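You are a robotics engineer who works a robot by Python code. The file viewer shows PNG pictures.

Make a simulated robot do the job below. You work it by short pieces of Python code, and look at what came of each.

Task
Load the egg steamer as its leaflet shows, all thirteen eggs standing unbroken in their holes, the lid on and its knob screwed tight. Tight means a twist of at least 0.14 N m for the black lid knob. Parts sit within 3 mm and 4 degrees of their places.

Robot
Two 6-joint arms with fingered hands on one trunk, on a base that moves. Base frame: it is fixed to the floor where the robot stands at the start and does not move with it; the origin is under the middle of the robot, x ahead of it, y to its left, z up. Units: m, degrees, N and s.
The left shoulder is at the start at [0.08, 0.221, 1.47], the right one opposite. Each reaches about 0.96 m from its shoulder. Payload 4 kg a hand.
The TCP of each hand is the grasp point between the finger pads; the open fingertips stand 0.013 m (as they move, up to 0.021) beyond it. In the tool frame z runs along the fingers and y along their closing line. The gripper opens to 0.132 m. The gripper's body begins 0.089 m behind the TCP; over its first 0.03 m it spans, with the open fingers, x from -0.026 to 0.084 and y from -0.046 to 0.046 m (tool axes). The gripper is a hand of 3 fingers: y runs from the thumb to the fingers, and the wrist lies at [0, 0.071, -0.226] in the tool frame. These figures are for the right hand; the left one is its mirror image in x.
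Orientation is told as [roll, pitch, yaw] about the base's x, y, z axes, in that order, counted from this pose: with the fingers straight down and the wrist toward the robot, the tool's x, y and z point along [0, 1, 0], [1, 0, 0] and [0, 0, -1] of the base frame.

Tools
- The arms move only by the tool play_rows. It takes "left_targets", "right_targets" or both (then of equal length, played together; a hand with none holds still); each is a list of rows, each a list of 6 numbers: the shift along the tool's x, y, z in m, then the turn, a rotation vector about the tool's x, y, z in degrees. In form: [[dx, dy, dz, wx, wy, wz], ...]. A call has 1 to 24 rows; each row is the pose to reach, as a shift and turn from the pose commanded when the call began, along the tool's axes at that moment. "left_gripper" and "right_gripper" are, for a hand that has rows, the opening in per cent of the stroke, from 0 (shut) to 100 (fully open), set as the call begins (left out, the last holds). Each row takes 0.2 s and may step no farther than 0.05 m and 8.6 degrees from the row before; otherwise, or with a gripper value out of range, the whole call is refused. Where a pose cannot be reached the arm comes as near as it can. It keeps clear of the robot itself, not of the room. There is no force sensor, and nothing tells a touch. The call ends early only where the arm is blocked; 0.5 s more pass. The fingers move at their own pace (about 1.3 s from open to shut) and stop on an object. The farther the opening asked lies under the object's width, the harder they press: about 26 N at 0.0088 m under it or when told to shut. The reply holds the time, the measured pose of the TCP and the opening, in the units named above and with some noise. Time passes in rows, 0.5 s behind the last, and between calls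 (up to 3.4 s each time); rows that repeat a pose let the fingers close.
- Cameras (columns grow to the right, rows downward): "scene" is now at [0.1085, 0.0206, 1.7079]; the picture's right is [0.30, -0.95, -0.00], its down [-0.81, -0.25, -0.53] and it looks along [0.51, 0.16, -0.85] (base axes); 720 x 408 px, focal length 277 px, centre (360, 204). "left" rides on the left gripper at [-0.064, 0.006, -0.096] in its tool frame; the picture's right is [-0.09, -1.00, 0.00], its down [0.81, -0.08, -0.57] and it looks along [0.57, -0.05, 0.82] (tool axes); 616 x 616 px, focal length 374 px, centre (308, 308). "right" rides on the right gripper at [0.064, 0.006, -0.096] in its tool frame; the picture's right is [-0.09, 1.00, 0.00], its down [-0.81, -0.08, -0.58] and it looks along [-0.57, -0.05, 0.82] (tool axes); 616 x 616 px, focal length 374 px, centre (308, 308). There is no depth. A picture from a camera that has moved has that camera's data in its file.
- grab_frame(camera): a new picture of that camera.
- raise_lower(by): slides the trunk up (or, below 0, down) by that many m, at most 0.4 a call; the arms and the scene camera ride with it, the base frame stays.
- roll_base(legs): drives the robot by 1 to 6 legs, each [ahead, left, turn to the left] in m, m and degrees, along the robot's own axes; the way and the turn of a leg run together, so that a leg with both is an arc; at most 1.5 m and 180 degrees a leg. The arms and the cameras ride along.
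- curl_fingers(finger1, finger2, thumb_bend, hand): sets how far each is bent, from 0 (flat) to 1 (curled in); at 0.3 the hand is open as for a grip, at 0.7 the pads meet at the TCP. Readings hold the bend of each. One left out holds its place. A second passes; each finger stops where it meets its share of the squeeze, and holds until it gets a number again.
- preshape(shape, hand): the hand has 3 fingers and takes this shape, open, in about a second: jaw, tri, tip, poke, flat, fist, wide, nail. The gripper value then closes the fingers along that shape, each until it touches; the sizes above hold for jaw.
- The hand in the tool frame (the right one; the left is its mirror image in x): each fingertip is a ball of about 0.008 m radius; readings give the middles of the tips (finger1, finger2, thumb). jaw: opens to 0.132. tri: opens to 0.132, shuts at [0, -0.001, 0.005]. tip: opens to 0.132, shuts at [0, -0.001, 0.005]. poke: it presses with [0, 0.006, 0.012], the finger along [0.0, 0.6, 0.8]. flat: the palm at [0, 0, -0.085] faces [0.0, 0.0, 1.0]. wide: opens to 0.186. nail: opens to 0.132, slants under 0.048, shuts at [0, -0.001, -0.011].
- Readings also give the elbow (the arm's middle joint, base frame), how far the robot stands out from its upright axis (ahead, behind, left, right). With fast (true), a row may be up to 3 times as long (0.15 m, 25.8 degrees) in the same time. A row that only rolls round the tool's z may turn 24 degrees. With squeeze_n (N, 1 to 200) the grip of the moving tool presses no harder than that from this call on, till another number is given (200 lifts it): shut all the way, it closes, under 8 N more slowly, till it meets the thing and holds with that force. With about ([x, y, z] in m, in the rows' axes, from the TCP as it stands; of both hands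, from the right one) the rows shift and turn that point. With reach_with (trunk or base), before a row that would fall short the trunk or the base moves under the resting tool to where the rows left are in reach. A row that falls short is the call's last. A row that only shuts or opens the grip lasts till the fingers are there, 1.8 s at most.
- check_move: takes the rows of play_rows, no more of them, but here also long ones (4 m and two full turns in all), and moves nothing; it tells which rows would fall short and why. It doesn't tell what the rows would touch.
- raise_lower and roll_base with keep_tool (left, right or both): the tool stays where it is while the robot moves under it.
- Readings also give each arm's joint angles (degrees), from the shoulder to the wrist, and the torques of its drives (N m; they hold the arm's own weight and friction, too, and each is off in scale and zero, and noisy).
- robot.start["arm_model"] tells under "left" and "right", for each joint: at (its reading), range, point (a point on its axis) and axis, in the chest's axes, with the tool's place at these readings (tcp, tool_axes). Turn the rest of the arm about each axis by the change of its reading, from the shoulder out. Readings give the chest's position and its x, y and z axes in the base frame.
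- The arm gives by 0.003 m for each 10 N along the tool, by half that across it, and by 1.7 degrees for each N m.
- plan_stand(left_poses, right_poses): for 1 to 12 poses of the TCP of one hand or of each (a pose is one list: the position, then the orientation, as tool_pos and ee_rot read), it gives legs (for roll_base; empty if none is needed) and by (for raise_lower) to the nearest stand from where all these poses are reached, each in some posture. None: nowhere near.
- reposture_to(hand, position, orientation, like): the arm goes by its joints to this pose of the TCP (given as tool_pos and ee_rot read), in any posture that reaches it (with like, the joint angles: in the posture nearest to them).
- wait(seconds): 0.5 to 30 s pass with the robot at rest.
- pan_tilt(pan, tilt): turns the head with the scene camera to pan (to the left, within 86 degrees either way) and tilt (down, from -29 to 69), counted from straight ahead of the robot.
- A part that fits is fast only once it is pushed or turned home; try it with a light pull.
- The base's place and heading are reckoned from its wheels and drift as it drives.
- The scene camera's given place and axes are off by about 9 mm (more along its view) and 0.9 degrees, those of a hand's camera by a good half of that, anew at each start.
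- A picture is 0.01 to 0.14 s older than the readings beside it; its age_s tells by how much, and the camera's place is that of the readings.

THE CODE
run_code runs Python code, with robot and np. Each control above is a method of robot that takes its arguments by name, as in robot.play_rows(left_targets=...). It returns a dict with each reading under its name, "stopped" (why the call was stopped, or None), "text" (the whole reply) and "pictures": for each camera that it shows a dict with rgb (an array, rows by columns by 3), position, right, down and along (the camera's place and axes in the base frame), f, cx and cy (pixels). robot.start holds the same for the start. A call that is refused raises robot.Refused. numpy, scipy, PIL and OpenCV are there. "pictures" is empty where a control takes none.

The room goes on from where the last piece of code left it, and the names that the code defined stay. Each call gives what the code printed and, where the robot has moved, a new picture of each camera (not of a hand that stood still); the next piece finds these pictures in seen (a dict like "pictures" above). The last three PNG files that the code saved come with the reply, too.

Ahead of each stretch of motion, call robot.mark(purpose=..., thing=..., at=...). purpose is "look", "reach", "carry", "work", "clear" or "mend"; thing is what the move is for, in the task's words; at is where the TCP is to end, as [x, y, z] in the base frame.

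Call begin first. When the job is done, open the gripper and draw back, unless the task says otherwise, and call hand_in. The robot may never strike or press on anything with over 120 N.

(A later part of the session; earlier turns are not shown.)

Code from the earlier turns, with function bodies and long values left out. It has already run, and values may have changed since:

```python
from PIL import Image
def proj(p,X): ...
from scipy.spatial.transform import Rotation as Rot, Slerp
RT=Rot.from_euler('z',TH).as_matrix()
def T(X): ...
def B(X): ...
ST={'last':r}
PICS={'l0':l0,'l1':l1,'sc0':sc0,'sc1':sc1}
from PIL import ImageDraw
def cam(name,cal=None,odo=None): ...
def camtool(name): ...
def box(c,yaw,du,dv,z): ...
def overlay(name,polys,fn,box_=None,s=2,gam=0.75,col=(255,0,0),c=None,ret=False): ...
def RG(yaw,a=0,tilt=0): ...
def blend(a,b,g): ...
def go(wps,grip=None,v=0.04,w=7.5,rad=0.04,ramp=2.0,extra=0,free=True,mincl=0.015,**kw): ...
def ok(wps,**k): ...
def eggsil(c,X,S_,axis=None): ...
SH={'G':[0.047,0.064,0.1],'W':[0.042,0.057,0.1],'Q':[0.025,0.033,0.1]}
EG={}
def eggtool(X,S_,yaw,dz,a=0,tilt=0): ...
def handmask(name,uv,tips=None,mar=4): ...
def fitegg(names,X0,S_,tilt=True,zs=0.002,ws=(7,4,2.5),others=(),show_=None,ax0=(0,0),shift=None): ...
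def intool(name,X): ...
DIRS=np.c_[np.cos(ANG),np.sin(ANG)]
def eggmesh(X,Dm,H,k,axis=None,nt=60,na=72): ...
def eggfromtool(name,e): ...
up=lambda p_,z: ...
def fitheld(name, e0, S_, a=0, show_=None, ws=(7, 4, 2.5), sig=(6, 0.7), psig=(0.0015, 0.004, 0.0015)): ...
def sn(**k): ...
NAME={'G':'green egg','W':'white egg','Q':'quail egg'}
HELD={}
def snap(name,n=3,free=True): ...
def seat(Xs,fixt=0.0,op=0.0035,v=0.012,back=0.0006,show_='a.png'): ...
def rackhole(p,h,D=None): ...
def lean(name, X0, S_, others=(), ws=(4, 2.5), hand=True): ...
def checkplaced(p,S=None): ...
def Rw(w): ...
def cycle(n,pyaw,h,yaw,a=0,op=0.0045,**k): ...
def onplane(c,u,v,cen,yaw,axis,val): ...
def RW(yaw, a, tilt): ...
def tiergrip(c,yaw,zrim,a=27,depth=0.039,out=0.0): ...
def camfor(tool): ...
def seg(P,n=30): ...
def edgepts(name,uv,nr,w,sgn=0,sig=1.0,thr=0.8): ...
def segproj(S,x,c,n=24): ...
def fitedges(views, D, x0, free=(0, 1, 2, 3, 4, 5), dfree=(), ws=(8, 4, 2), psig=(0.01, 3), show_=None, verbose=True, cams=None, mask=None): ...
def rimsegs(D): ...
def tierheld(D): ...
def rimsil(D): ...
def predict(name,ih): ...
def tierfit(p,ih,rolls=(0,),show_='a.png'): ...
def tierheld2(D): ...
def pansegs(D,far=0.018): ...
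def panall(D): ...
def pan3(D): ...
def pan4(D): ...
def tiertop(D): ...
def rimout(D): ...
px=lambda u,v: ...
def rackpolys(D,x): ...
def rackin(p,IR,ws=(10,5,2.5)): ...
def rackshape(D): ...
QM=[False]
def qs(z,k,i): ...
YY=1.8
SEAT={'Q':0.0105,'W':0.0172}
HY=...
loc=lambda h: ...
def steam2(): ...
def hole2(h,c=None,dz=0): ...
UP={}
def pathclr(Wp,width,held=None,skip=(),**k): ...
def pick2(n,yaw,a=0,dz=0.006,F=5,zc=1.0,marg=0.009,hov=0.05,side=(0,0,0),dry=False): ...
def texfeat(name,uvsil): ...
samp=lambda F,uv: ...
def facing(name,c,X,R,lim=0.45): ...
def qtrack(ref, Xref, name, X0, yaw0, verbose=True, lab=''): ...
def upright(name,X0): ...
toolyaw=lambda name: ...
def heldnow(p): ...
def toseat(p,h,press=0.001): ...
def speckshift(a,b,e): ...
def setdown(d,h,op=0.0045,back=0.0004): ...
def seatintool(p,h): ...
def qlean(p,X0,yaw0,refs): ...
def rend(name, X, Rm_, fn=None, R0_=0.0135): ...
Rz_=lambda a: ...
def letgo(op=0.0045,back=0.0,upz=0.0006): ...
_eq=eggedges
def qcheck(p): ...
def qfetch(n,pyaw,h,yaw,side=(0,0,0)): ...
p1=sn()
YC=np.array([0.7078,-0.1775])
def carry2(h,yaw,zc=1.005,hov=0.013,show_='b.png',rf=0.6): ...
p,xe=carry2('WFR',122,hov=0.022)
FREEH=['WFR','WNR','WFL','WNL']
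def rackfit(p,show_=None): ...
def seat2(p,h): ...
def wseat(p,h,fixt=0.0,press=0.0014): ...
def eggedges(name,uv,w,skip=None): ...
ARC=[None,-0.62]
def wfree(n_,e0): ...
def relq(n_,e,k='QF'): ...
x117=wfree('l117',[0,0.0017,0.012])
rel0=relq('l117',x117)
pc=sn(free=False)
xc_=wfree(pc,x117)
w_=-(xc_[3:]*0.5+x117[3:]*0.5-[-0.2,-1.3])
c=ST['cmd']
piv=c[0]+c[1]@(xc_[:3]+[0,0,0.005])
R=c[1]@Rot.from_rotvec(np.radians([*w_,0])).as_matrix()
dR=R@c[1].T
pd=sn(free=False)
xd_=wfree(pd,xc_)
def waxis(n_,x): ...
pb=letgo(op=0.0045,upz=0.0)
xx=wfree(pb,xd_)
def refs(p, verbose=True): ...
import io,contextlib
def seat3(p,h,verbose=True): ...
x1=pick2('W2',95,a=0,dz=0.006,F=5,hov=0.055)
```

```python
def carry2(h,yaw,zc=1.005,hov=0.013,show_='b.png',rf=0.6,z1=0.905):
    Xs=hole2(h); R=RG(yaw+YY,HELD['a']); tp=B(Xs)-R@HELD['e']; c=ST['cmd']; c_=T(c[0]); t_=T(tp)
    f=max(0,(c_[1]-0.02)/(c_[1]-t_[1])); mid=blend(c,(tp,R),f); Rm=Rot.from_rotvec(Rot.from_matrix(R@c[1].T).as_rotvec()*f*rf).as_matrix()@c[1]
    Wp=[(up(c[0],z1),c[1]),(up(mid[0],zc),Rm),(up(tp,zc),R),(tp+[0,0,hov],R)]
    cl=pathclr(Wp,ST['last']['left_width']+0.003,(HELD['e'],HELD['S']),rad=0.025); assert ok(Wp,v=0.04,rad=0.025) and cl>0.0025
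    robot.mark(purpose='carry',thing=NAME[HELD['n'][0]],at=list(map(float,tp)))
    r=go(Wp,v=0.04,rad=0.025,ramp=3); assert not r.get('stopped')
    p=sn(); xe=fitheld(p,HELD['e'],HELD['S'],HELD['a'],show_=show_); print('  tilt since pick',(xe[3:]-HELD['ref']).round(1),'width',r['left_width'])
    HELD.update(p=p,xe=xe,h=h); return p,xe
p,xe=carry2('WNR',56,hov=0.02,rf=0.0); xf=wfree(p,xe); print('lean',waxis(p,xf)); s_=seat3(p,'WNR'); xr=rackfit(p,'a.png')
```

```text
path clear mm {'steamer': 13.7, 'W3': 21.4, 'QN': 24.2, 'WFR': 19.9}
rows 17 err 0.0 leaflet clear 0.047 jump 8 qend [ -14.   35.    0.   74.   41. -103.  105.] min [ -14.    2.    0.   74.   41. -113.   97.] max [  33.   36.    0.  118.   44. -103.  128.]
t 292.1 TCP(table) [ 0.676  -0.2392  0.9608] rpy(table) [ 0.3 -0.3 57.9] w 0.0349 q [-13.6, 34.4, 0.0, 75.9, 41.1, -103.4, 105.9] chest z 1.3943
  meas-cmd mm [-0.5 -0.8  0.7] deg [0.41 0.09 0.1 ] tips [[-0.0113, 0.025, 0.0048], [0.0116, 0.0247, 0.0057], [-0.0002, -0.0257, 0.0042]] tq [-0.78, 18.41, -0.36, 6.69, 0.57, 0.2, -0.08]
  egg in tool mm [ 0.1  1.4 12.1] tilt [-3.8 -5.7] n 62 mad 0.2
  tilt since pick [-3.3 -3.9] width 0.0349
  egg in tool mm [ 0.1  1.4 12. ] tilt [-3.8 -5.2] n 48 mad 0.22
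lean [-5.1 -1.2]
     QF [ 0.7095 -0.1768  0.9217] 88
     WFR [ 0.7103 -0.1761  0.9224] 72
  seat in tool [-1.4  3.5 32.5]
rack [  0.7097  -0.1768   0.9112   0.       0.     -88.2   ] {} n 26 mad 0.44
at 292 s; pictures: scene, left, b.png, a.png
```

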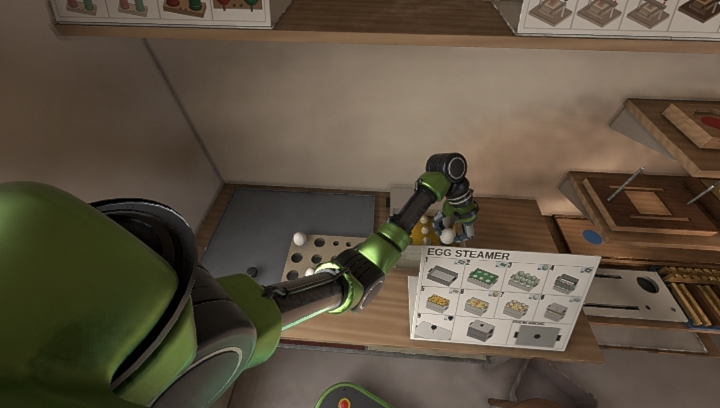

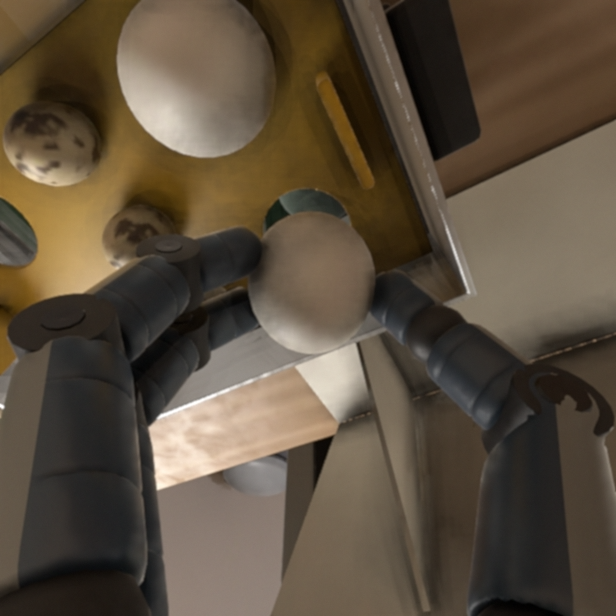

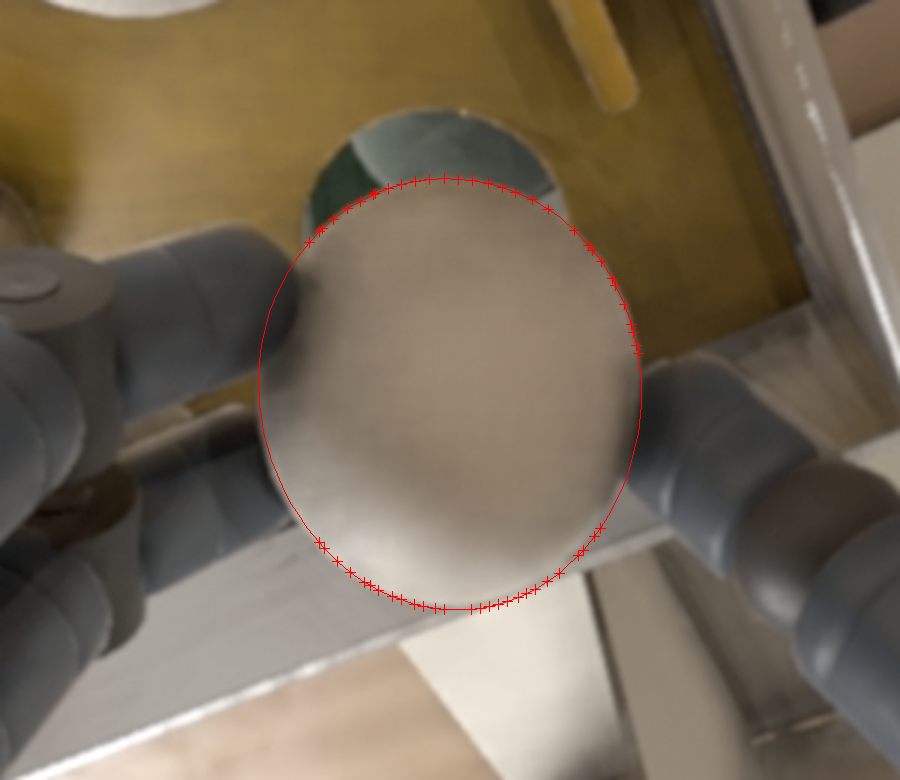

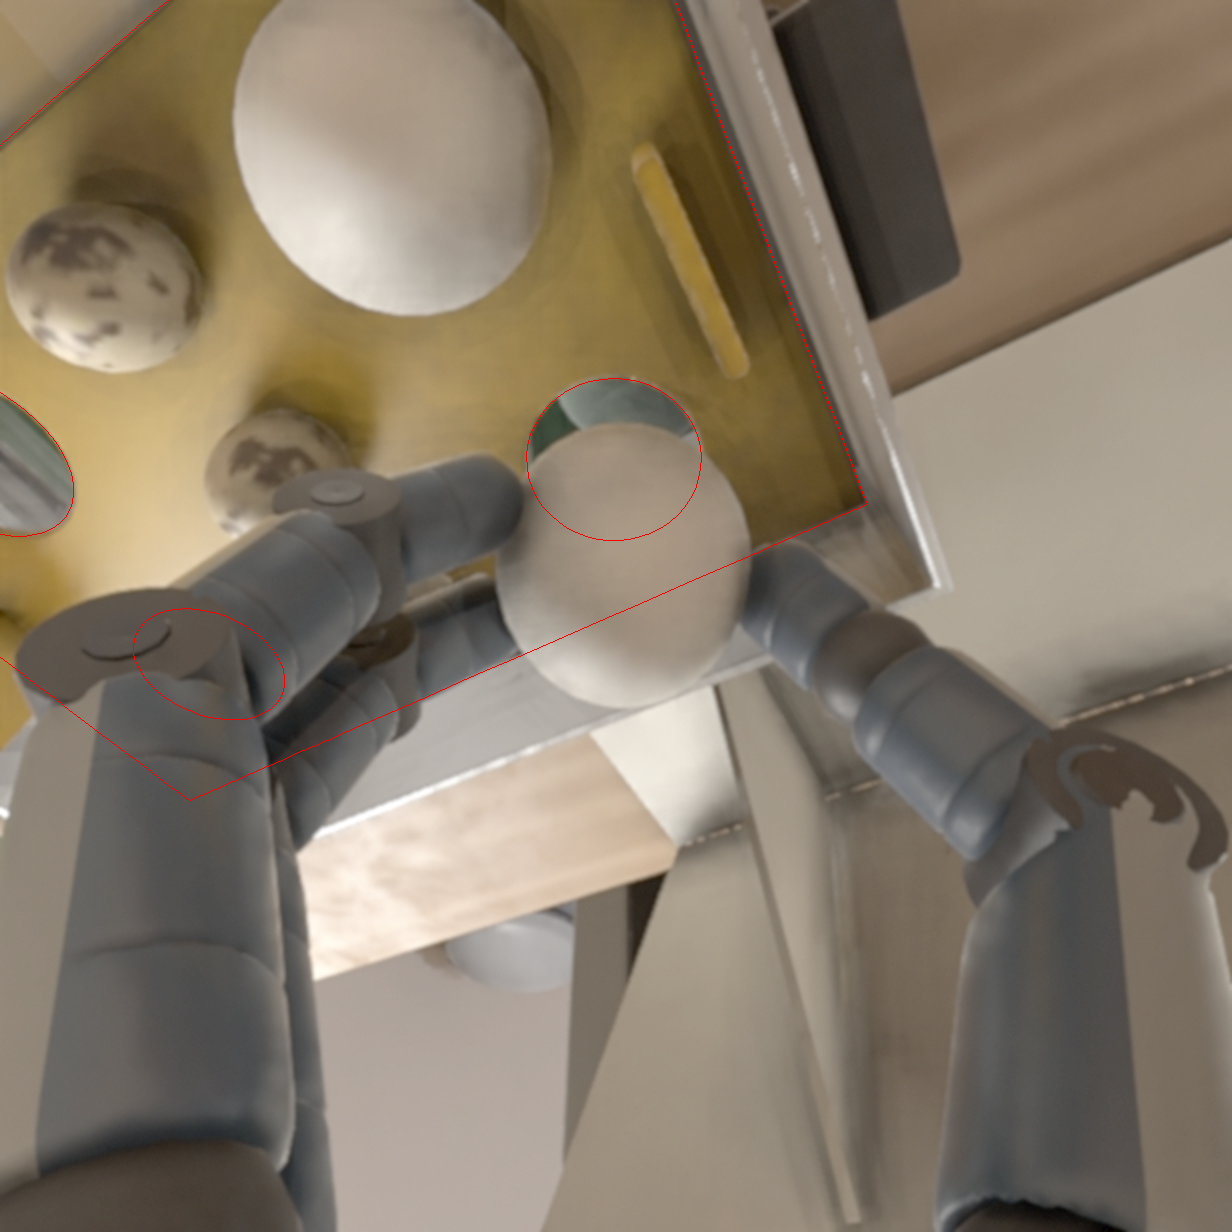

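```python
x1f=wfree(HELD['p1'],HELD['e']); ct=camtool(p); M0=eggmesh(np.zeros(3),*SH['W'])@np.diag([1,-1,-1]); P=M0@Rot.from_rotvec(np.radians([x1f[3],x1f[4],0])).as_matrix().T+x1f[:3]; uv=proj(ct,P); dd=uv@DIRS.T; sil=uv[dd.argmax(0)]
ims=[]
for n_ in (HELD['p1'],p):
    im=Image.fromarray((255*(PICS[n_]['rgb']/255.)**0.8).astype(np.uint8)).crop((232,200,392,365)).resize((800,825),Image.BICUBIC); d=ImageDraw.Draw(im)
    for a in (sil-[232,200])*5: d.ellipse([a[0]-1,a[1]-1,a[0]+1,a[1]+1],fill=(255,0,0))
    ims.append(np.array(im)); h,g=eggedges(n_,sil,4); g&=~handmask(n_,sil); ang=np.degrees(np.arctan2(DIRS[:,1],DIRS[:,0]))
    print(n_,[(int(a),round(float(v),1)) for a,v in zip(ang[g][::2],(h-dd.max(0))[g][::2])])
Image.fromarray(np.hstack(ims)).save('a.png')
```

```text
egg in tool mm [ 0.2  1.8 11.5] tilt [-0.1 -0.9] n 52 mad 0.09
l123 [(29, 0.1), (37, -0.1), (45, 0.1), (52, 0.0), (59, 0.1), (67, 0.0), (74, -0.1), (82, 0.0), (90, -0.1), (97, -0.0), (105, 0.0), (112, 0.0), (119, 0.0), (127, 0.1), (135, 0.1), (-135, 0.4), (-127, 0.1), (-120, -0.4), (-112, 0.1), (-105, 0.0), (-97, 0.0), (-90, 0.5), (-82, 0.6), (-75, 0.2), (-67, 0.2), (-60, 0.2), (-52, 0.1), (-45, -0.0), (-37, 0.1), (-30, -0.2), (-22, 0.0), (-15, -0.2), (-7, 0.1)]
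l124 [(33, -3.1), (45, 2.3), (59, 2.0), (67, 1.4), (74, 1.8), (82, 2.9), (90, -0.8), (97, -0.8), (105, -0.9), (112, -0.9), (119, -1.0), (127, -0.9), (135, -0.8), (-131, 1.0), (-123, 1.4), (-116, 1.4), (-108, 1.8), (-101, 2.1), (-93, 2.0), (-86, 2.1), (-78, 2.2), (-71, 2.1), (-63, 1.9), (-52, 2.5), (-45, 1.1), (-37, 1.1), (-30, 0.6), (-22, 0.9), (-15, 0.4), (-7, 0.5)]
at 292 s; pictures: a.png
```

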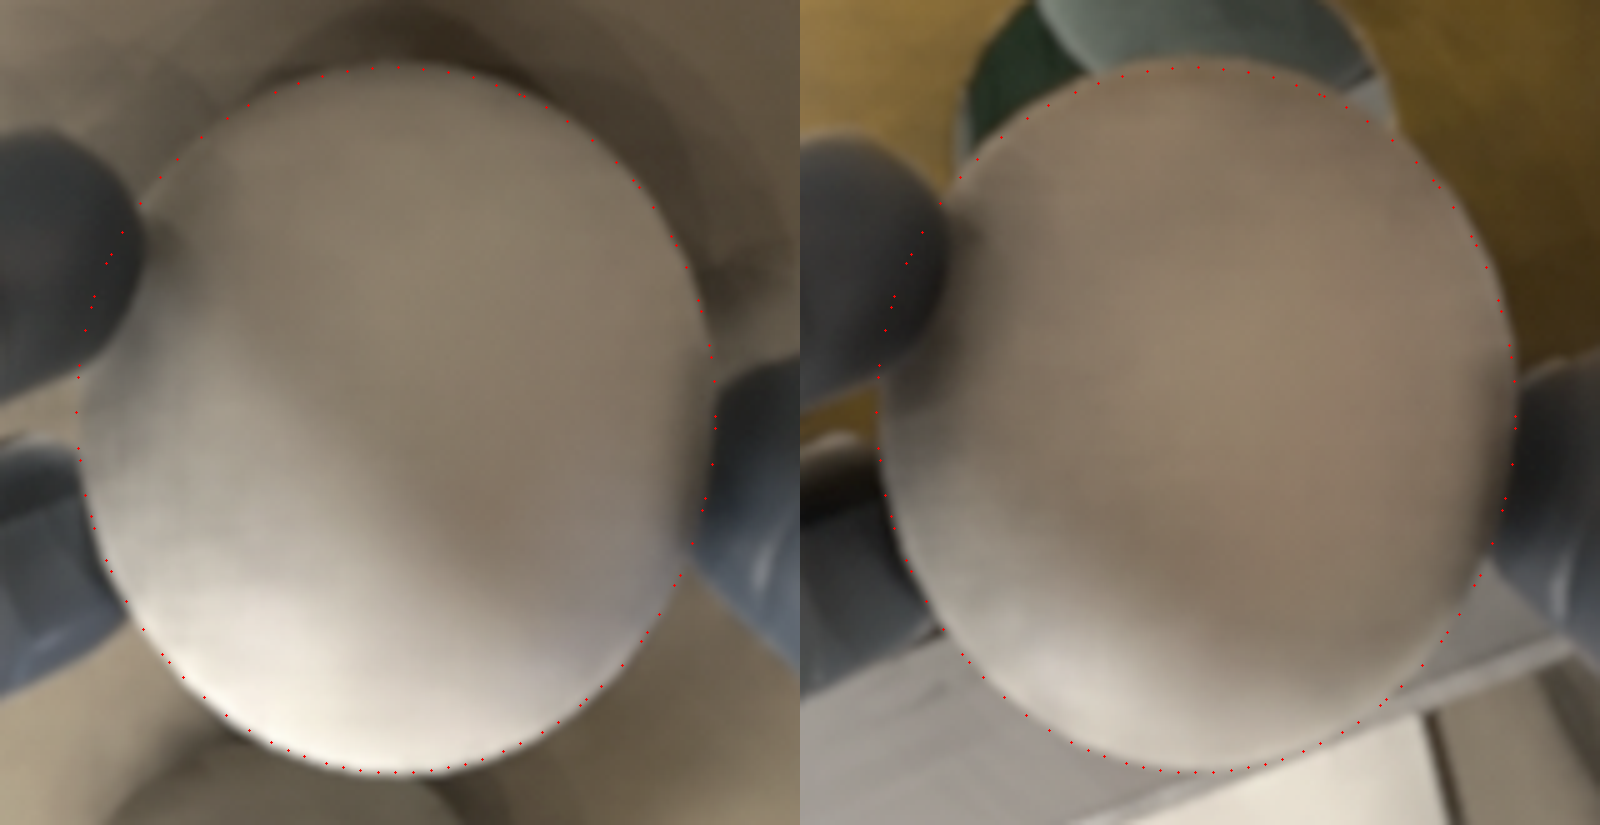

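```python
ANG=np.degrees(np.arctan2(DIRS[:,1],DIRS[:,0])); BAD={}
def eggedges(name,uv,w,skip=None):
    h,g=_eq(name,uv,w)
    if ARC[0]==name: g=g&(DIRS[:,1]>ARC[1])
    if name in BAD and not QM[0] and np.linalg.norm(uv.mean(0)-[311,283])<25: g=g&~((ANG>BAD[name][0])&(ANG<BAD[name][1]))
    return h,g
BAD[p]=(20,86); xf=fitheld(p,x1f[:3],SH['W'],0,sig=(8,8),psig=(0.003,0.004,0.003),ws=(4,2.5,2)); print('lean',waxis(p,xf))
e=xf[:3]; s_=seat3(p,'WNR',False); c=ST['cmd']; dt=c[1]@(s_-e); print(T(dt)*1000)
w_=-0.7*(xf[3:]-[-0.2,-1.3]); R=c[1]@Rot.from_rotvec(np.radians([*w_,0])).as_matrix(); p0=c[0]+(c[1]-R)@e
r=go([(p0+dt*[0.85,0.85,0.3],R),(p0+dt*[0.85,0.85,1]+[0,0,0.0035],R)],v=0.008,rad=0.003,free=False,mincl=0.012)
p1=sn(); s_=seat3(p1,'WNR'); xg=wfree(p1,xf); print('egg',(e*1000).round(1))
overlay(p1,[],'a.png',box_=(222,195,402,375),s=4,gam=0.6)
```

```text
egg in tool mm [ 0.1  1.7 12.4] tilt [ 0.  -4.1] n 48 mad 0.09
lean [-2.2  1.4]
  seat in tool [-1.4  3.5 32.5]
[  2.2026   0.7126 -20.0985]
Traceback (most recent call last):
  File "code142", line 10, in <module>
    r=go([(p0+dt*[0.85,0.85,0.3],R),(p0+dt*[0.85,0.85,1]+[0,0,0.0035],R)],v=0.008,rad=0.003,free=False,mincl=0.012)
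  File "code28", line 7, in go
    st=ST['cmd']; path=plan(wps,v,w,rad,ramp,start=st)+[wps[-1]]*extra
                       ~~~~^^^^^^^^^^^^^^^^^^^^^^^^^^^
  File "code11", line 28, in plan
    pos,Q=dense([start or cur(h)]+list(wps),rad)
          ~~~~~^^^^^^^^^^^^^^^^^^^^^^^^^^^^^^^^^
  File "code11", line 16, in dense
    L=[max(np.linalg.norm(P[i+1]-P[i]),ang(wps[i][1],wps[i+1][1])*0.005,1e-5) for i in range(len(P)-1)]
                                       ~~~^^^^^^^^^^^^^^^^^^^^^^^
TypeError: 'numpy.ndarray' object is not callable
at 292 s; pictures: none, as the robot has not moved
```

```python
def ang(A,B_): return np.degrees(Rot.from_matrix(A.T@B_).magnitude())
e=(xf[:3]+x1f[:3])/2+[0,0,0.0002]; c=ST['cmd']; dt=c[1]@(s_-e)
R=c[1]@Rot.from_rotvec(np.radians([0,0.8,0])).as_matrix(); p0=c[0]+(c[1]-R)@e
r=go([(p0+dt*[0.85,0.85,0.3],R),(p0+dt*[0.85,0.85,1]+[0,0,0.0035],R)],v=0.008,rad=0.003,free=False,mincl=0.012)
p1=sn(); s_=seat3(p1,'WNR'); xg=wfree(p1,xf); print('egg',(e*1000).round(1))
overlay(p1,[],'a.png',box_=(222,195,402,375),s=4,gam=0.6)
```

```text
rows 5 err 0.0 leaflet clear 0.041 jump 2 qend [ -13.   35.    0.   72.   41. -102.  104.] min [ -14.   35.    0.   72.   41. -103.  104.] max [ -13.   36.    0.   74.   41. -102.  105.]
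t 293.4 TCP(table) [ 0.6783 -0.2367  0.9435] rpy(table) [ 0.7  0.  57.9] w 0.0349 q [-13.3, 34.2, 0.0, 73.2, 41.1, -101.6, 104.0] chest z 1.3943
  meas-cmd mm [-0.1  1.3  0. ] deg [-0.16 -0.11  0.07] tips [[-0.0113, 0.025, 0.0048], [0.0116, 0.0247, 0.0057], [-0.0002, -0.0257, 0.0042]] tq [-0.11, 18.43, -0.49, 6.92, 0.57, 0.16, -0.07]
     QF [ 0.7095 -0.1791  0.9249] 48
     WFR [ 0.7101 -0.1766  0.9234] 73
  seat in tool [-0.5  2.2 14. ]
  egg in tool mm [-0.4  1.8 11.5] tilt [-1.  -2.3] n 46 mad 0.09
egg [ 0.1  1.7 12.2]
at 293 s; pictures: scene, left, a.png
```

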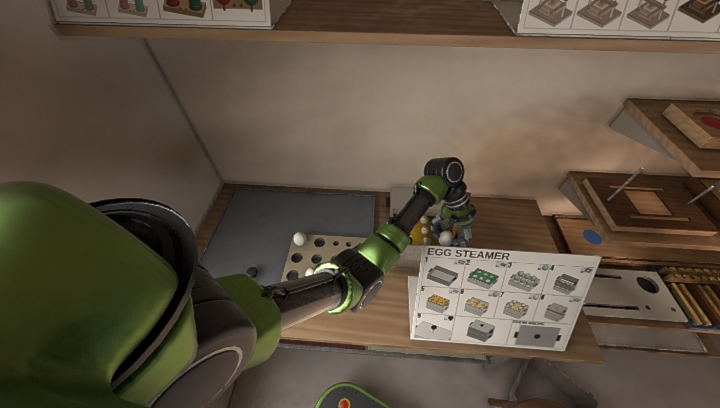

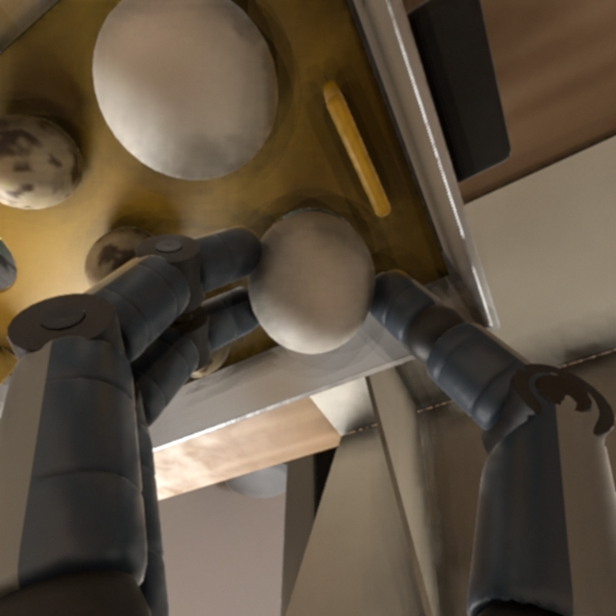

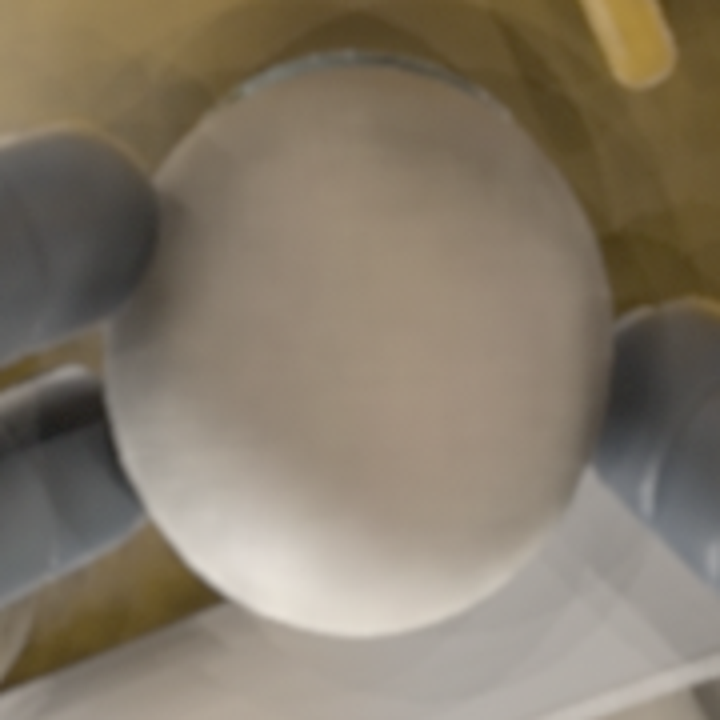

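```python
c=ST['cmd']; r=go([(c[0]+c[1]@[0.0001,-0.0001,0]-[0,0,0.0040],c[1])],v=0.003,free=False,ramp=1.2,mincl=0.012)
pa=sn(free=False); xa=wfree(pa,xg)
pb=letgo(op=0.0045,upz=0.0); xx=wfree(pb,xa); print('lean toward u,v',waxis(pb,xx),PICS[pb]['tips'])
def trio(ns):
    ims=[(255*(PICS[n_]['rgb'][195:375,222:402]/255.)**0.6).astype(np.uint8) for n_ in ns]; Image.fromarray(np.hstack(ims)).resize((540*len(ns),540),Image.BICUBIC).save('a.png')
trio((p1,pa,pb))
```

```text
rows 3 err 0.0 leaflet clear 0.039 jump 2 qend [ -13.   35.    0.   71.   41. -101.  104.] min [ -13.   35.    0.   71.   41. -101.  104.] max [ -13.   35.    0.   71.   41. -101.  104.]
t 294.3 TCP(table) [ 0.6785 -0.2373  0.9389] rpy(table) [ 0.7  0.  58. ] w 0.0343 q [-13.3, 34.2, 0.0, 72.5, 41.0, -101.1, 103.7] chest z 1.3939
  meas-cmd mm [ 0.3  0.8 -0.6] deg [-0.16 -0.11  0.17] tips [[-0.0113, 0.025, 0.0048], [0.0116, 0.0247, 0.0057], [-0.0002, -0.0257, 0.0042]] tq [-0.99, 18.03, -0.32, 5.43, 0.46, 0.43, -0.19]
  egg in tool mm [-0.1  1.8 11.2] tilt [-0.6 -3.1] n 50 mad 0.07
rows 2 err 0.0 leaflet clear 0.039 jump 1 qend [ -13.   35.    0.   71.   41. -101.  104.] min [ -13.   35.    0.   71.   41. -101.  104.] max [ -13.   35.    0.   71.   41. -101.  104.]
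t 295.6 TCP(table) [ 0.678  -0.2396  0.938 ] rpy(table) [ 0.7  0.  58. ] w 0.0433 q [-13.3, 34.2, 0.0, 72.4, 41.0, -101.0, 103.5] chest z 1.3927
  meas-cmd mm [-0.3 -1.5 -1.5] deg [-0.16 -0.11  0.17] tips [[-0.0121, 0.0299, 0.0051], [0.0136, 0.0297, 0.0062], [0.0001, -0.0306, 0.0043]] tq [-0.63, 19.0, -0.39, 5.94, 0.56, 0.06, -0.05]
  egg in tool mm [ 1.   1.9 10.4] tilt [-0.2 -4.6] n 67 mad 0.09
lean toward u,v [-2.2  1.4] [[-0.0121, 0.0299, 0.0051], [0.0136, 0.0297, 0.0062], [0.0001, -0.0306, 0.0043]]
at 296 s; pictures: scene, left, a.png
```

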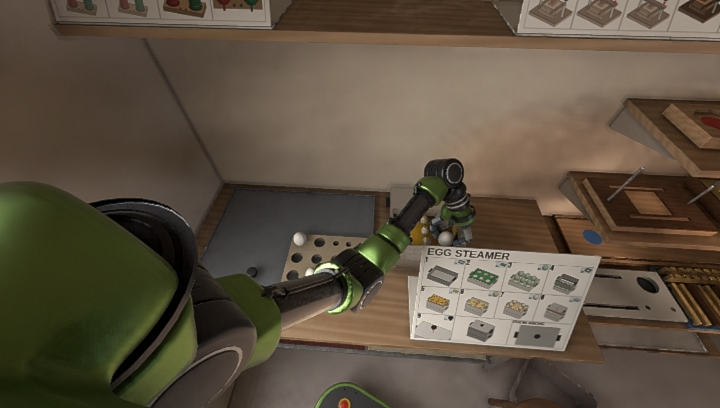

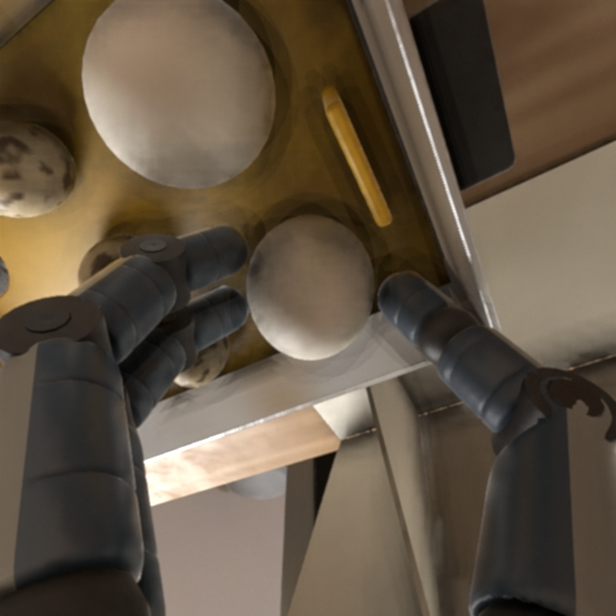

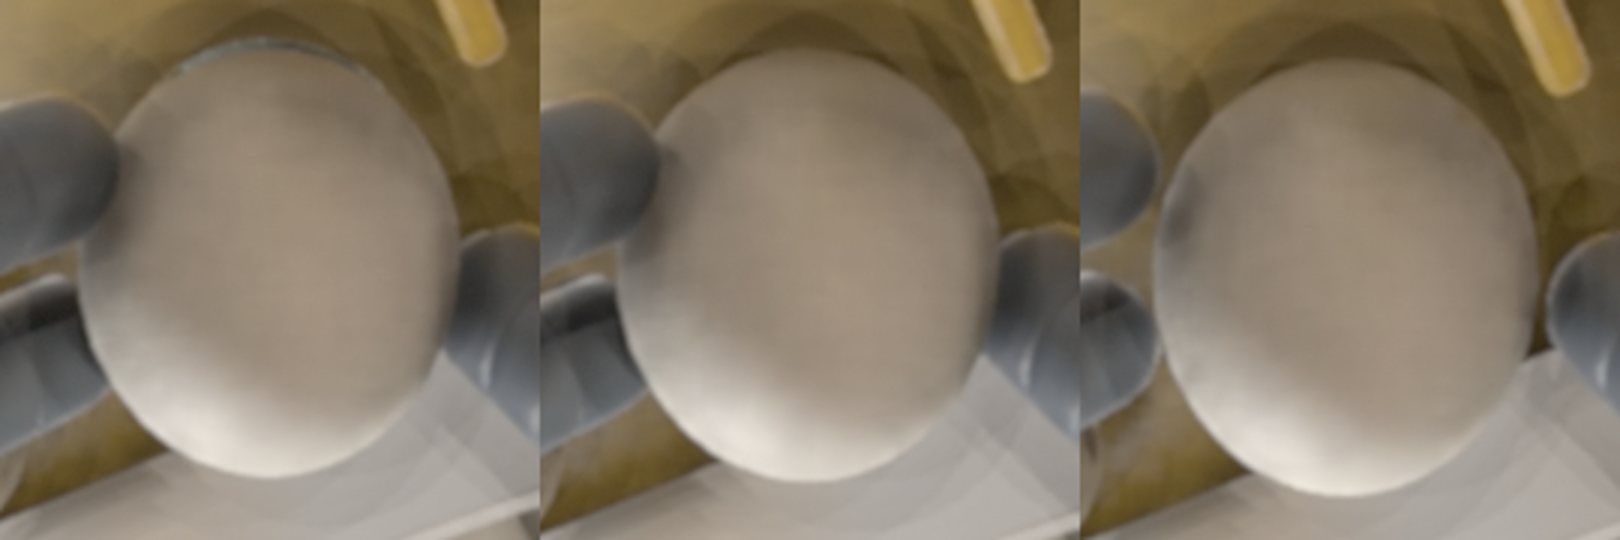

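```python
UP['WNR']=hole2('WNR'); FREEH.remove('WNR'); HELD['h']='WNR'
x1=pick2('W1',100,a=-10,dz=0.006,F=5,hov=0.055); x1f=wfree(HELD['p1'],x1); x0f=wfree(HELD['p0'],HELD['x0'])
p,xe=carry2('WFL',70,hov=0.02,rf=0.0); xf=wfree(p,x1f); print('lean',waxis(p,xf)); s_=seat3(p,'WFL'); xr=rackfit(p,'a.png')
```

```text
path clear mm {'steamer': 9.1, 'W1': 29.9, 'QM': 15.6, 'QN': 14.3, 'WFR': 11.8}
left hand would fall short: row 9, 10, 11, 12 (row 9: joint 5 at its end (1 is at the shoulder); short by 0.022 m and 2.0 degrees; another posture of the arm reaches the last pose; with reach_with the robot looks for a place from which the rows are in reach)
left fingertips at the last pose, as now bent (base frame): [[0.656, 0.346, 0.905], [0.633, 0.34, 0.904], [0.662, 0.285, 0.896]]
Traceback (most recent call last):
  File "code145", line 2, in <module>
    x1=pick2('W1',100,a=-10,dz=0.006,F=5,hov=0.055); x1f=wfree(HELD['p1'],x1); x0f=wfree(HELD['p0'],HELD['x0'])
  File "code109", line 24, in pick2
    kw=dict(v=0.045,rad=0.03); cl=pathclr(Wp,ST['last']['left_width'],skip=(HELD.get('h'),),rad=0.03); assert ok(Wp,**kw) and cl>0.001
                                                                                                              ^^^^^^^^^^^^^^^^^^^^^^^^
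AssertionError
at 296 s; pictures: scene
```

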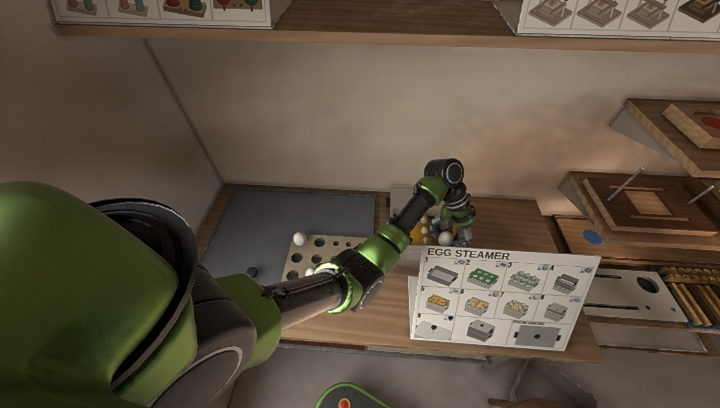

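```python
def pick2(n,yaw,a=0,dz=0.006,F=5,zc=1.0,marg=0.009,hov=0.05,side=(0,0,0)):
    S_=SH[n[0]]; QM[0]=n[0]=='Q'; tp,R,wd=eggtool(EG[n],S_,yaw,dz,a); es=R.T@(B(EG[n])-tp)+[-0.0005,0.0005,0]; c=ST['cmd']; t_=T(tp); c_=T(c[0])
    f=min(1,(0.04-c_[1])/(t_[1]-c_[1])); mid=blend(c,(tp,R),f); Rm=blend(c,(tp,R),0.85)[1]; s0=c[0]+c[1]@np.array(side)
    Wp=([(up(s0,c[0][2]+0.004),c[1])] if any(side) else [])+[(up(s0,zc),c[1]),(up(mid[0],0.99),Rm),(tp+[0,0,hov+0.018],R),(tp+[0,0,hov],R)]
    kw=dict(v=0.045,rad=0.03); cl=pathclr(Wp,ST['last']['left_width'],skip=(HELD.get('h'),),rad=0.03); assert ok(Wp,**kw) and cl>0.001
    robot.mark(purpose='reach',thing=NAME[n[0]],at=list(map(float,tp)))
    r=go(Wp,ramp=2.5,**kw); assert not r.get('stopped')
    p=sn(); x=fitegg([p],EG[n],S_,tilt=False,zs=0.0005,ws=(5,3,2.5),others=[(EG[o],SH[o[0]]) for o in EG if o!=n])
    X_=EG[n].copy(); assert np.linalg.norm(x[:3]-X_)<0.004; X_[:2]=x[:2]
    d=B(X_-eggfromtool(p,es)); c=ST['cmd']
    r=go([(c[0]+[d[0],d[1],-0.02],R),(c[0]+d,R)],v=0.018,rad=0.01,grip=(wd+marg)/0.132*100); assert not r.get('stopped')
    p=sn(); x0=fitheld(p,es,S_,a); d=R@(x0[:3]-es); d[2]=0; assert np.linalg.norm(d)<0.003
    c=ST['cmd']; r=go([(c[0]+d*0.9,c[1])],grip=0,extra=2,free=False,squeeze_n=F,ramp=1)
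    p2=sn(free=False); x1=fitheld(p2,es,S_,a); print('  width',r['left_width'],'expected',round(wd-0.0035,4))
    assert abs(r['left_width']-(wd-0.0035))<0.004
    HELD.clear(); HELD.update(n=n,S=S_,a=a,e=x1[:3],ref=x0[3:],wd=wd,X=EG.pop(n),es=es,p0=p,x0=x0,p1=p2); return x1
x1=pick2('W1',118,a=-10,dz=0.006,F=5,hov=0.055); x1f=wfree(HELD['p1'],x1); x0f=wfree(HELD['p0'],HELD['x0'])
p,xe=carry2('WFL',70,hov=0.02,rf=0.55); xf=wfree(p,x1f); print('lean',waxis(p,xf)); s_=seat3(p,'WFL'); xr=rackfit(p,'a.png')
```

```text
path clear mm {'steamer': 9.1, 'W1': 29.9, 'QM': 15.6, 'QN': 14.3, 'WFR': 11.8}
rows 16 err 0.0 leaflet clear 0.042 jump 7 qend [  35.   12.    0.  103.   30. -105.  115.] min [ -13.   12.    0.   73.   29. -110.  105.] max [  35.   36.    0.  111.   42. -102.  133.]
t 299.5 TCP(table) [0.6872 0.2315 0.9069] rpy(table) [  0.1 -10.1 117.7] w 0.0442 q [35.2, 12.1, 0.0, 102.3, 30.0, -104.1, 114.5] chest z 1.3947
  meas-cmd mm [ 0.1 -0.5  0.3] deg [ 0.04  0.13 -0.28] tips [[-0.0121, 0.0299, 0.0051], [0.0136, 0.0297, 0.0062], [0.0001, -0.0306, 0.0043]] tq [-0.87, 11.92, -0.16, 6.13, 0.29, 0.17, -0.05]
  egg [0.6857 0.2353 0.8402] tilt [-0. -0.] sd [0.1 0.  0.1] [0. 0.] n 92 mad 0.11
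rows 6 err 0.0 leaflet clear 0.309 jump 2 qend [ 35.  10.   0.  96.  29. -97. 111.] min [  35.   10.    0.   96.   29. -104.  111.] max [ 35.  12.   0. 102.  30. -97. 115.]
t 301.1 TCP(table) [0.6876 0.2331 0.8513] rpy(table) [  0.1 -10.1 117.7] w 0.0479 q [35.4, 9.9, 0.0, 95.8, 29.2, -96.6, 110.1] chest z 1.3947
  meas-cmd mm [ 1.3  1.1 -0.6] deg [ 0.04  0.13 -0.28] tips [[-0.0122, 0.033, 0.0055], [0.0127, 0.0325, 0.0061], [0.0, -0.0336, 0.0045]] tq [-0.56, 11.14, -0.47, 6.22, 0.4, 0.14, -0.05]
  egg in tool mm [-0.7  0.9 12. ] tilt [ 1.2 -3.1] n 91 mad 0.1
rows 4 err 0.0 leaflet clear 0.311 jump 1 qend [ 35.  11.   0.  95.  29. -97. 111.] min [ 35.  11.   0.  95.  29. -97. 111.] max [ 35.  11.   0.  95.  29. -97. 111.]
t 302.9 TCP(table) [0.6879 0.233  0.8512] rpy(table) [ -0.  -10.1 117.7] w 0.0354 q [35.4, 10.0, 0.0, 95.7, 29.3, -96.6, 110.0] chest z 1.3947
  meas-cmd mm [ 0.9  1.1 -0.5] deg [ 0.08  0.01 -0.23] tips [[-0.0119, 0.0268, 0.0039], [0.0119, 0.0245, 0.0069], [-0.0003, -0.0268, 0.0033]] tq [-0.48, 11.83, -0.63, 6.77, 0.31, 0.16, -0.09]
  egg in tool mm [-0.7  1.2 11.7] tilt [ 1.1 -2.4] n 60 mad 0.09
  width 0.0354 expected 0.0362
  egg in tool mm [-0.4  1.2 12.1] tilt [ 1.  -3.4] n 48 mad 0.1
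  egg in tool mm [-0.7  0.9 12. ] tilt [ 1.3 -3.1] n 78 mad 0.1
  path clear mm {'steamer': 10.1, 'QF': 22.9, 'QM': 23.5}
rows 16 err 0.0 leaflet clear 0.099 jump 5 qend [  -5.   33.    0.   80.   31. -106.  109.] min [  -5.   11.    0.   80.   29. -111.  109.] max [ 35.  34.   0. 105.  32. -97. 129.]
t 306.7 TCP(table) [ 0.7367 -0.1207  0.9593] rpy(table) [ 0.  -9.8 71.9] w 0.0353 q [-4.2, 31.9, 0.0, 81.4, 31.3, -105.9, 108.7] chest z 1.3937
  meas-cmd mm [ 0.2  0.4 -0.9] deg [-0.19  0.06  0.1 ] tips [[-0.0119, 0.0268, 0.0039], [0.0119, 0.0245, 0.0069], [-0.0003, -0.0268, 0.0033]] tq [-0.41, 17.71, -0.39, 6.23, 0.42, 0.18, -0.06]
  egg in tool mm [-1.6  1.3 11.1] tilt [-0.3 -1.3] n 64 mad 0.09
  tilt since pick [-1.4  1.7] width 0.0353
  egg in tool mm [-1.4  1.3 11.4] tilt [-0.2 -2.1] n 53 mad 0.1
lean [-0.7  0.4]
     QF [ 0.7084 -0.1772  0.9235] 72
     QM [ 0.7075 -0.178   0.9213] 56
  seat in tool [-1.1 -2.1 30.9]
rack [  0.7085  -0.1781   0.9142   0.       0.     -88.2   ] {} n 28 mad 0.13
at 307 s; pictures: scene, left, b.png, a.png
```

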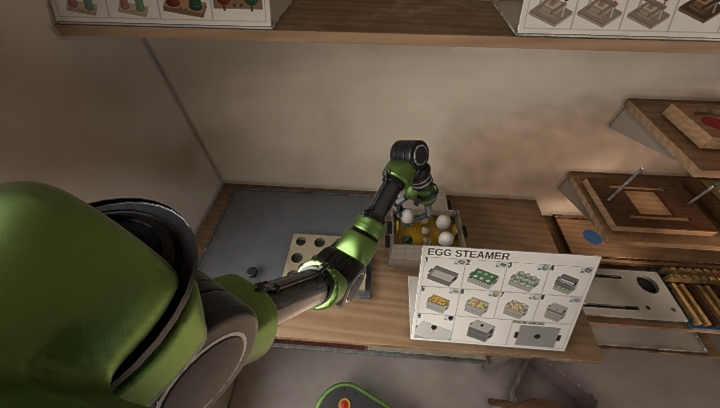

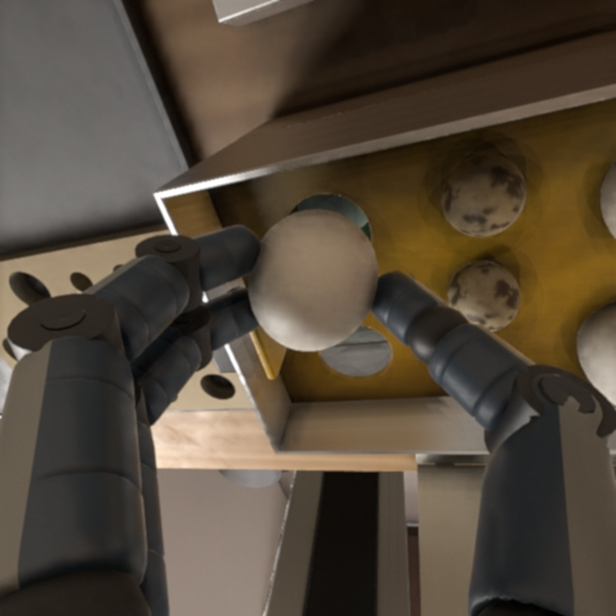

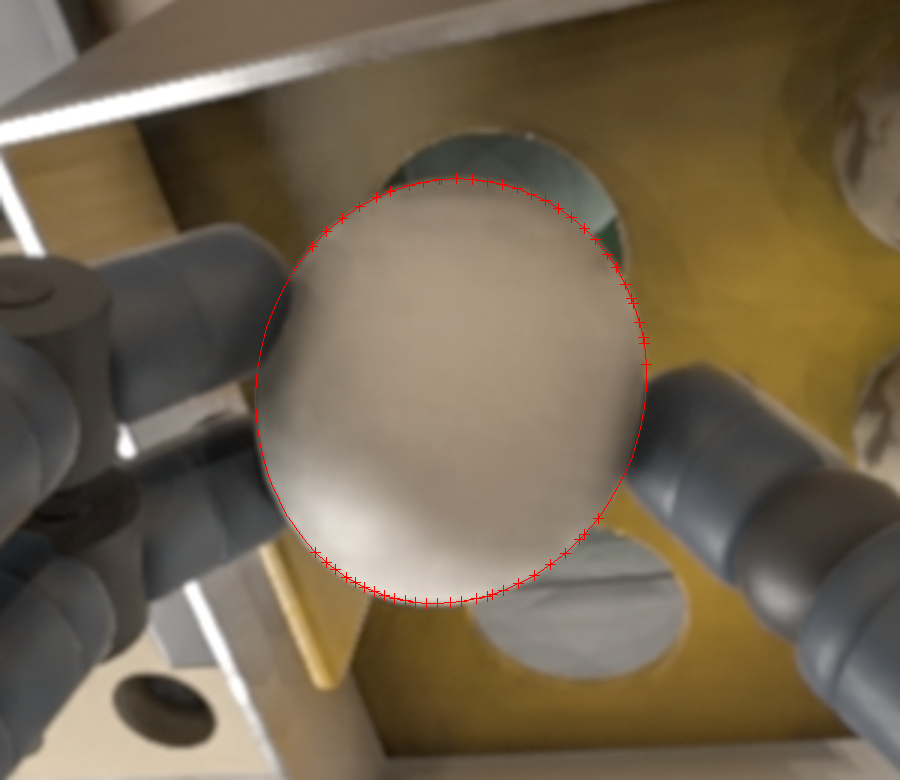

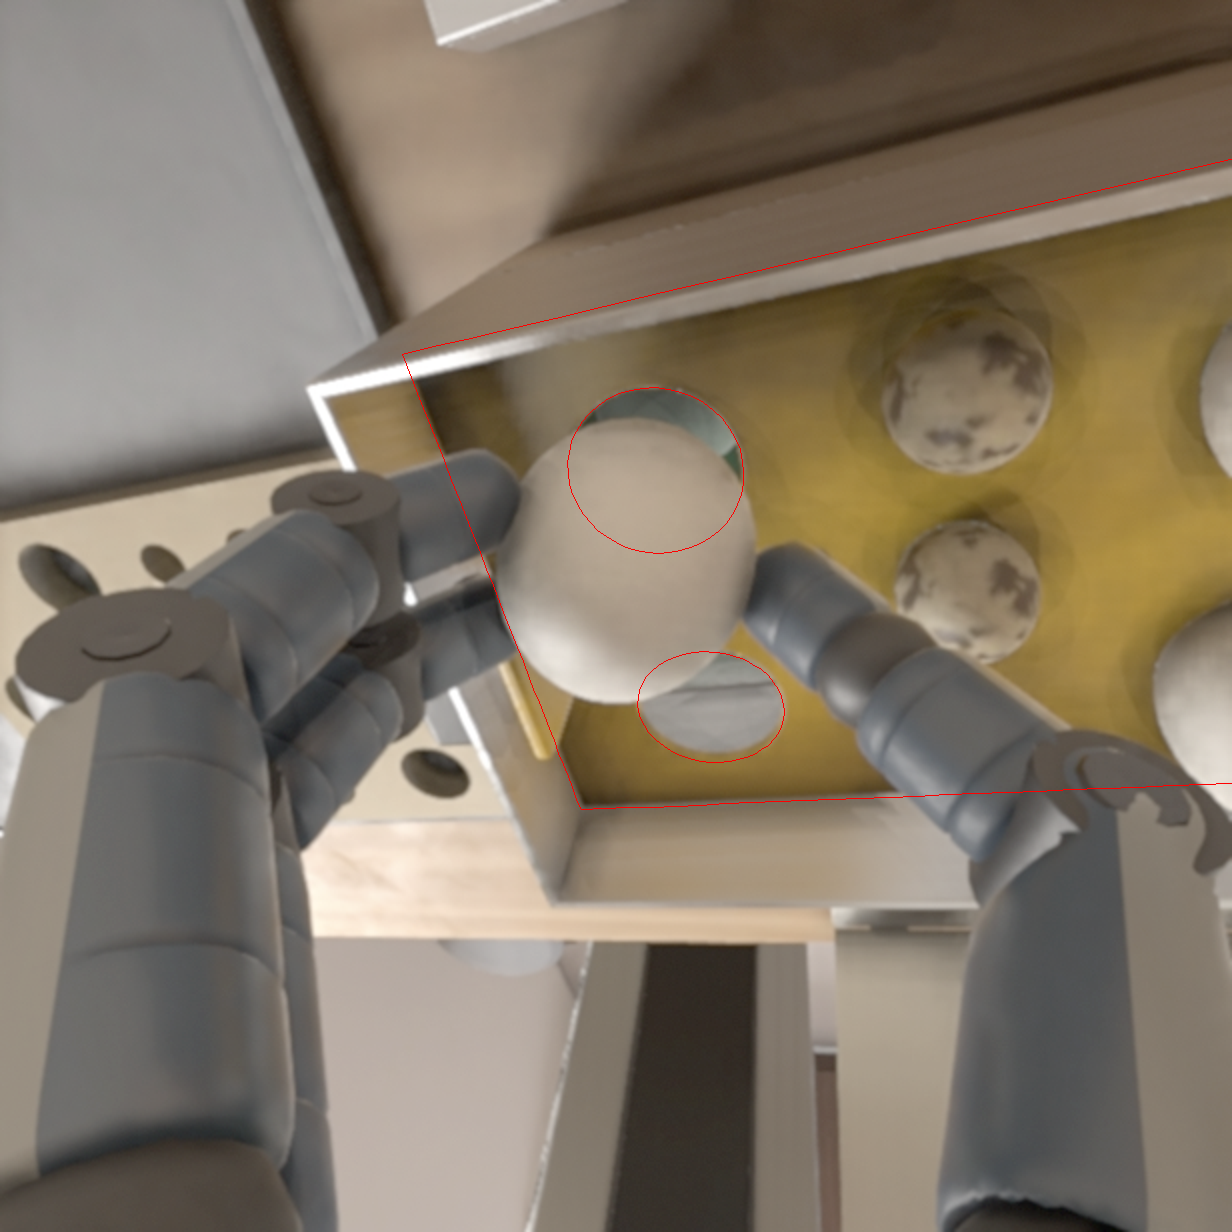

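```python
e=(xf[:3]*2+x1f[:3])/3; s_=(s_*2+intool(p,box(xr[:2],YY,*HY['WFL'],xr[2]+0.0158)))/3; c=ST['cmd']; dt=c[1]@(s_-e); print(T(dt)*1000)
r=go([(c[0]+dt*[0.85,0.85,0.3],c[1]),(c[0]+dt*[0.85,0.85,1]+[0,0,0.0032],c[1])],v=0.008,rad=0.003,free=False,mincl=0.012)
p1=sn(); s_=seat3(p1,'WFL'); xg=wfree(p1,xf); print('egg',(e*1000).round(1),'to go',(T(ST['cmd'][1]@(s_-xg[:3]))*1000).round(1))
overlay(p1,[],'a.png',box_=(222,195,402,375),s=4,gam=0.6)
```

```text
[  0.2701  -0.1259 -19.1897]
rows 4 err 0.0 leaflet clear 0.095 jump 1 qend [  -4.   32.    0.   79.   31. -104.  108.] min [  -4.   32.    0.   79.   31. -106.  108.] max [  -4.   33.    0.   80.   31. -104.  109.]
t 307.9 TCP(table) [ 0.7358 -0.1205  0.9431] rpy(table) [ 0.  -9.8 71.9] w 0.0353 q [-4.3, 31.3, 0.0, 79.7, 31.0, -103.9, 107.5] chest z 1.3937
  meas-cmd mm [-0.9  0.6 -0.9] deg [-0.14  0.05  0.07] tips [[-0.0119, 0.0268, 0.0039], [0.0124, 0.0242, 0.0046], [-0.0003, -0.0268, 0.0033]] tq [-0.58, 17.53, -0.59, 6.79, 0.46, 0.12, -0.03]
     QF [ 0.7087 -0.176   0.9234] 80
  seat in tool [-0.8  2.  15. ]
  egg in tool mm [-1.1  1.2 11.8] tilt [-0.2 -3.1] n 51 mad 0.09
egg [-1.   1.2 11.6] to go [ 0.2  1.4 -2.9]
at 308 s; pictures: scene, left, a.png
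```

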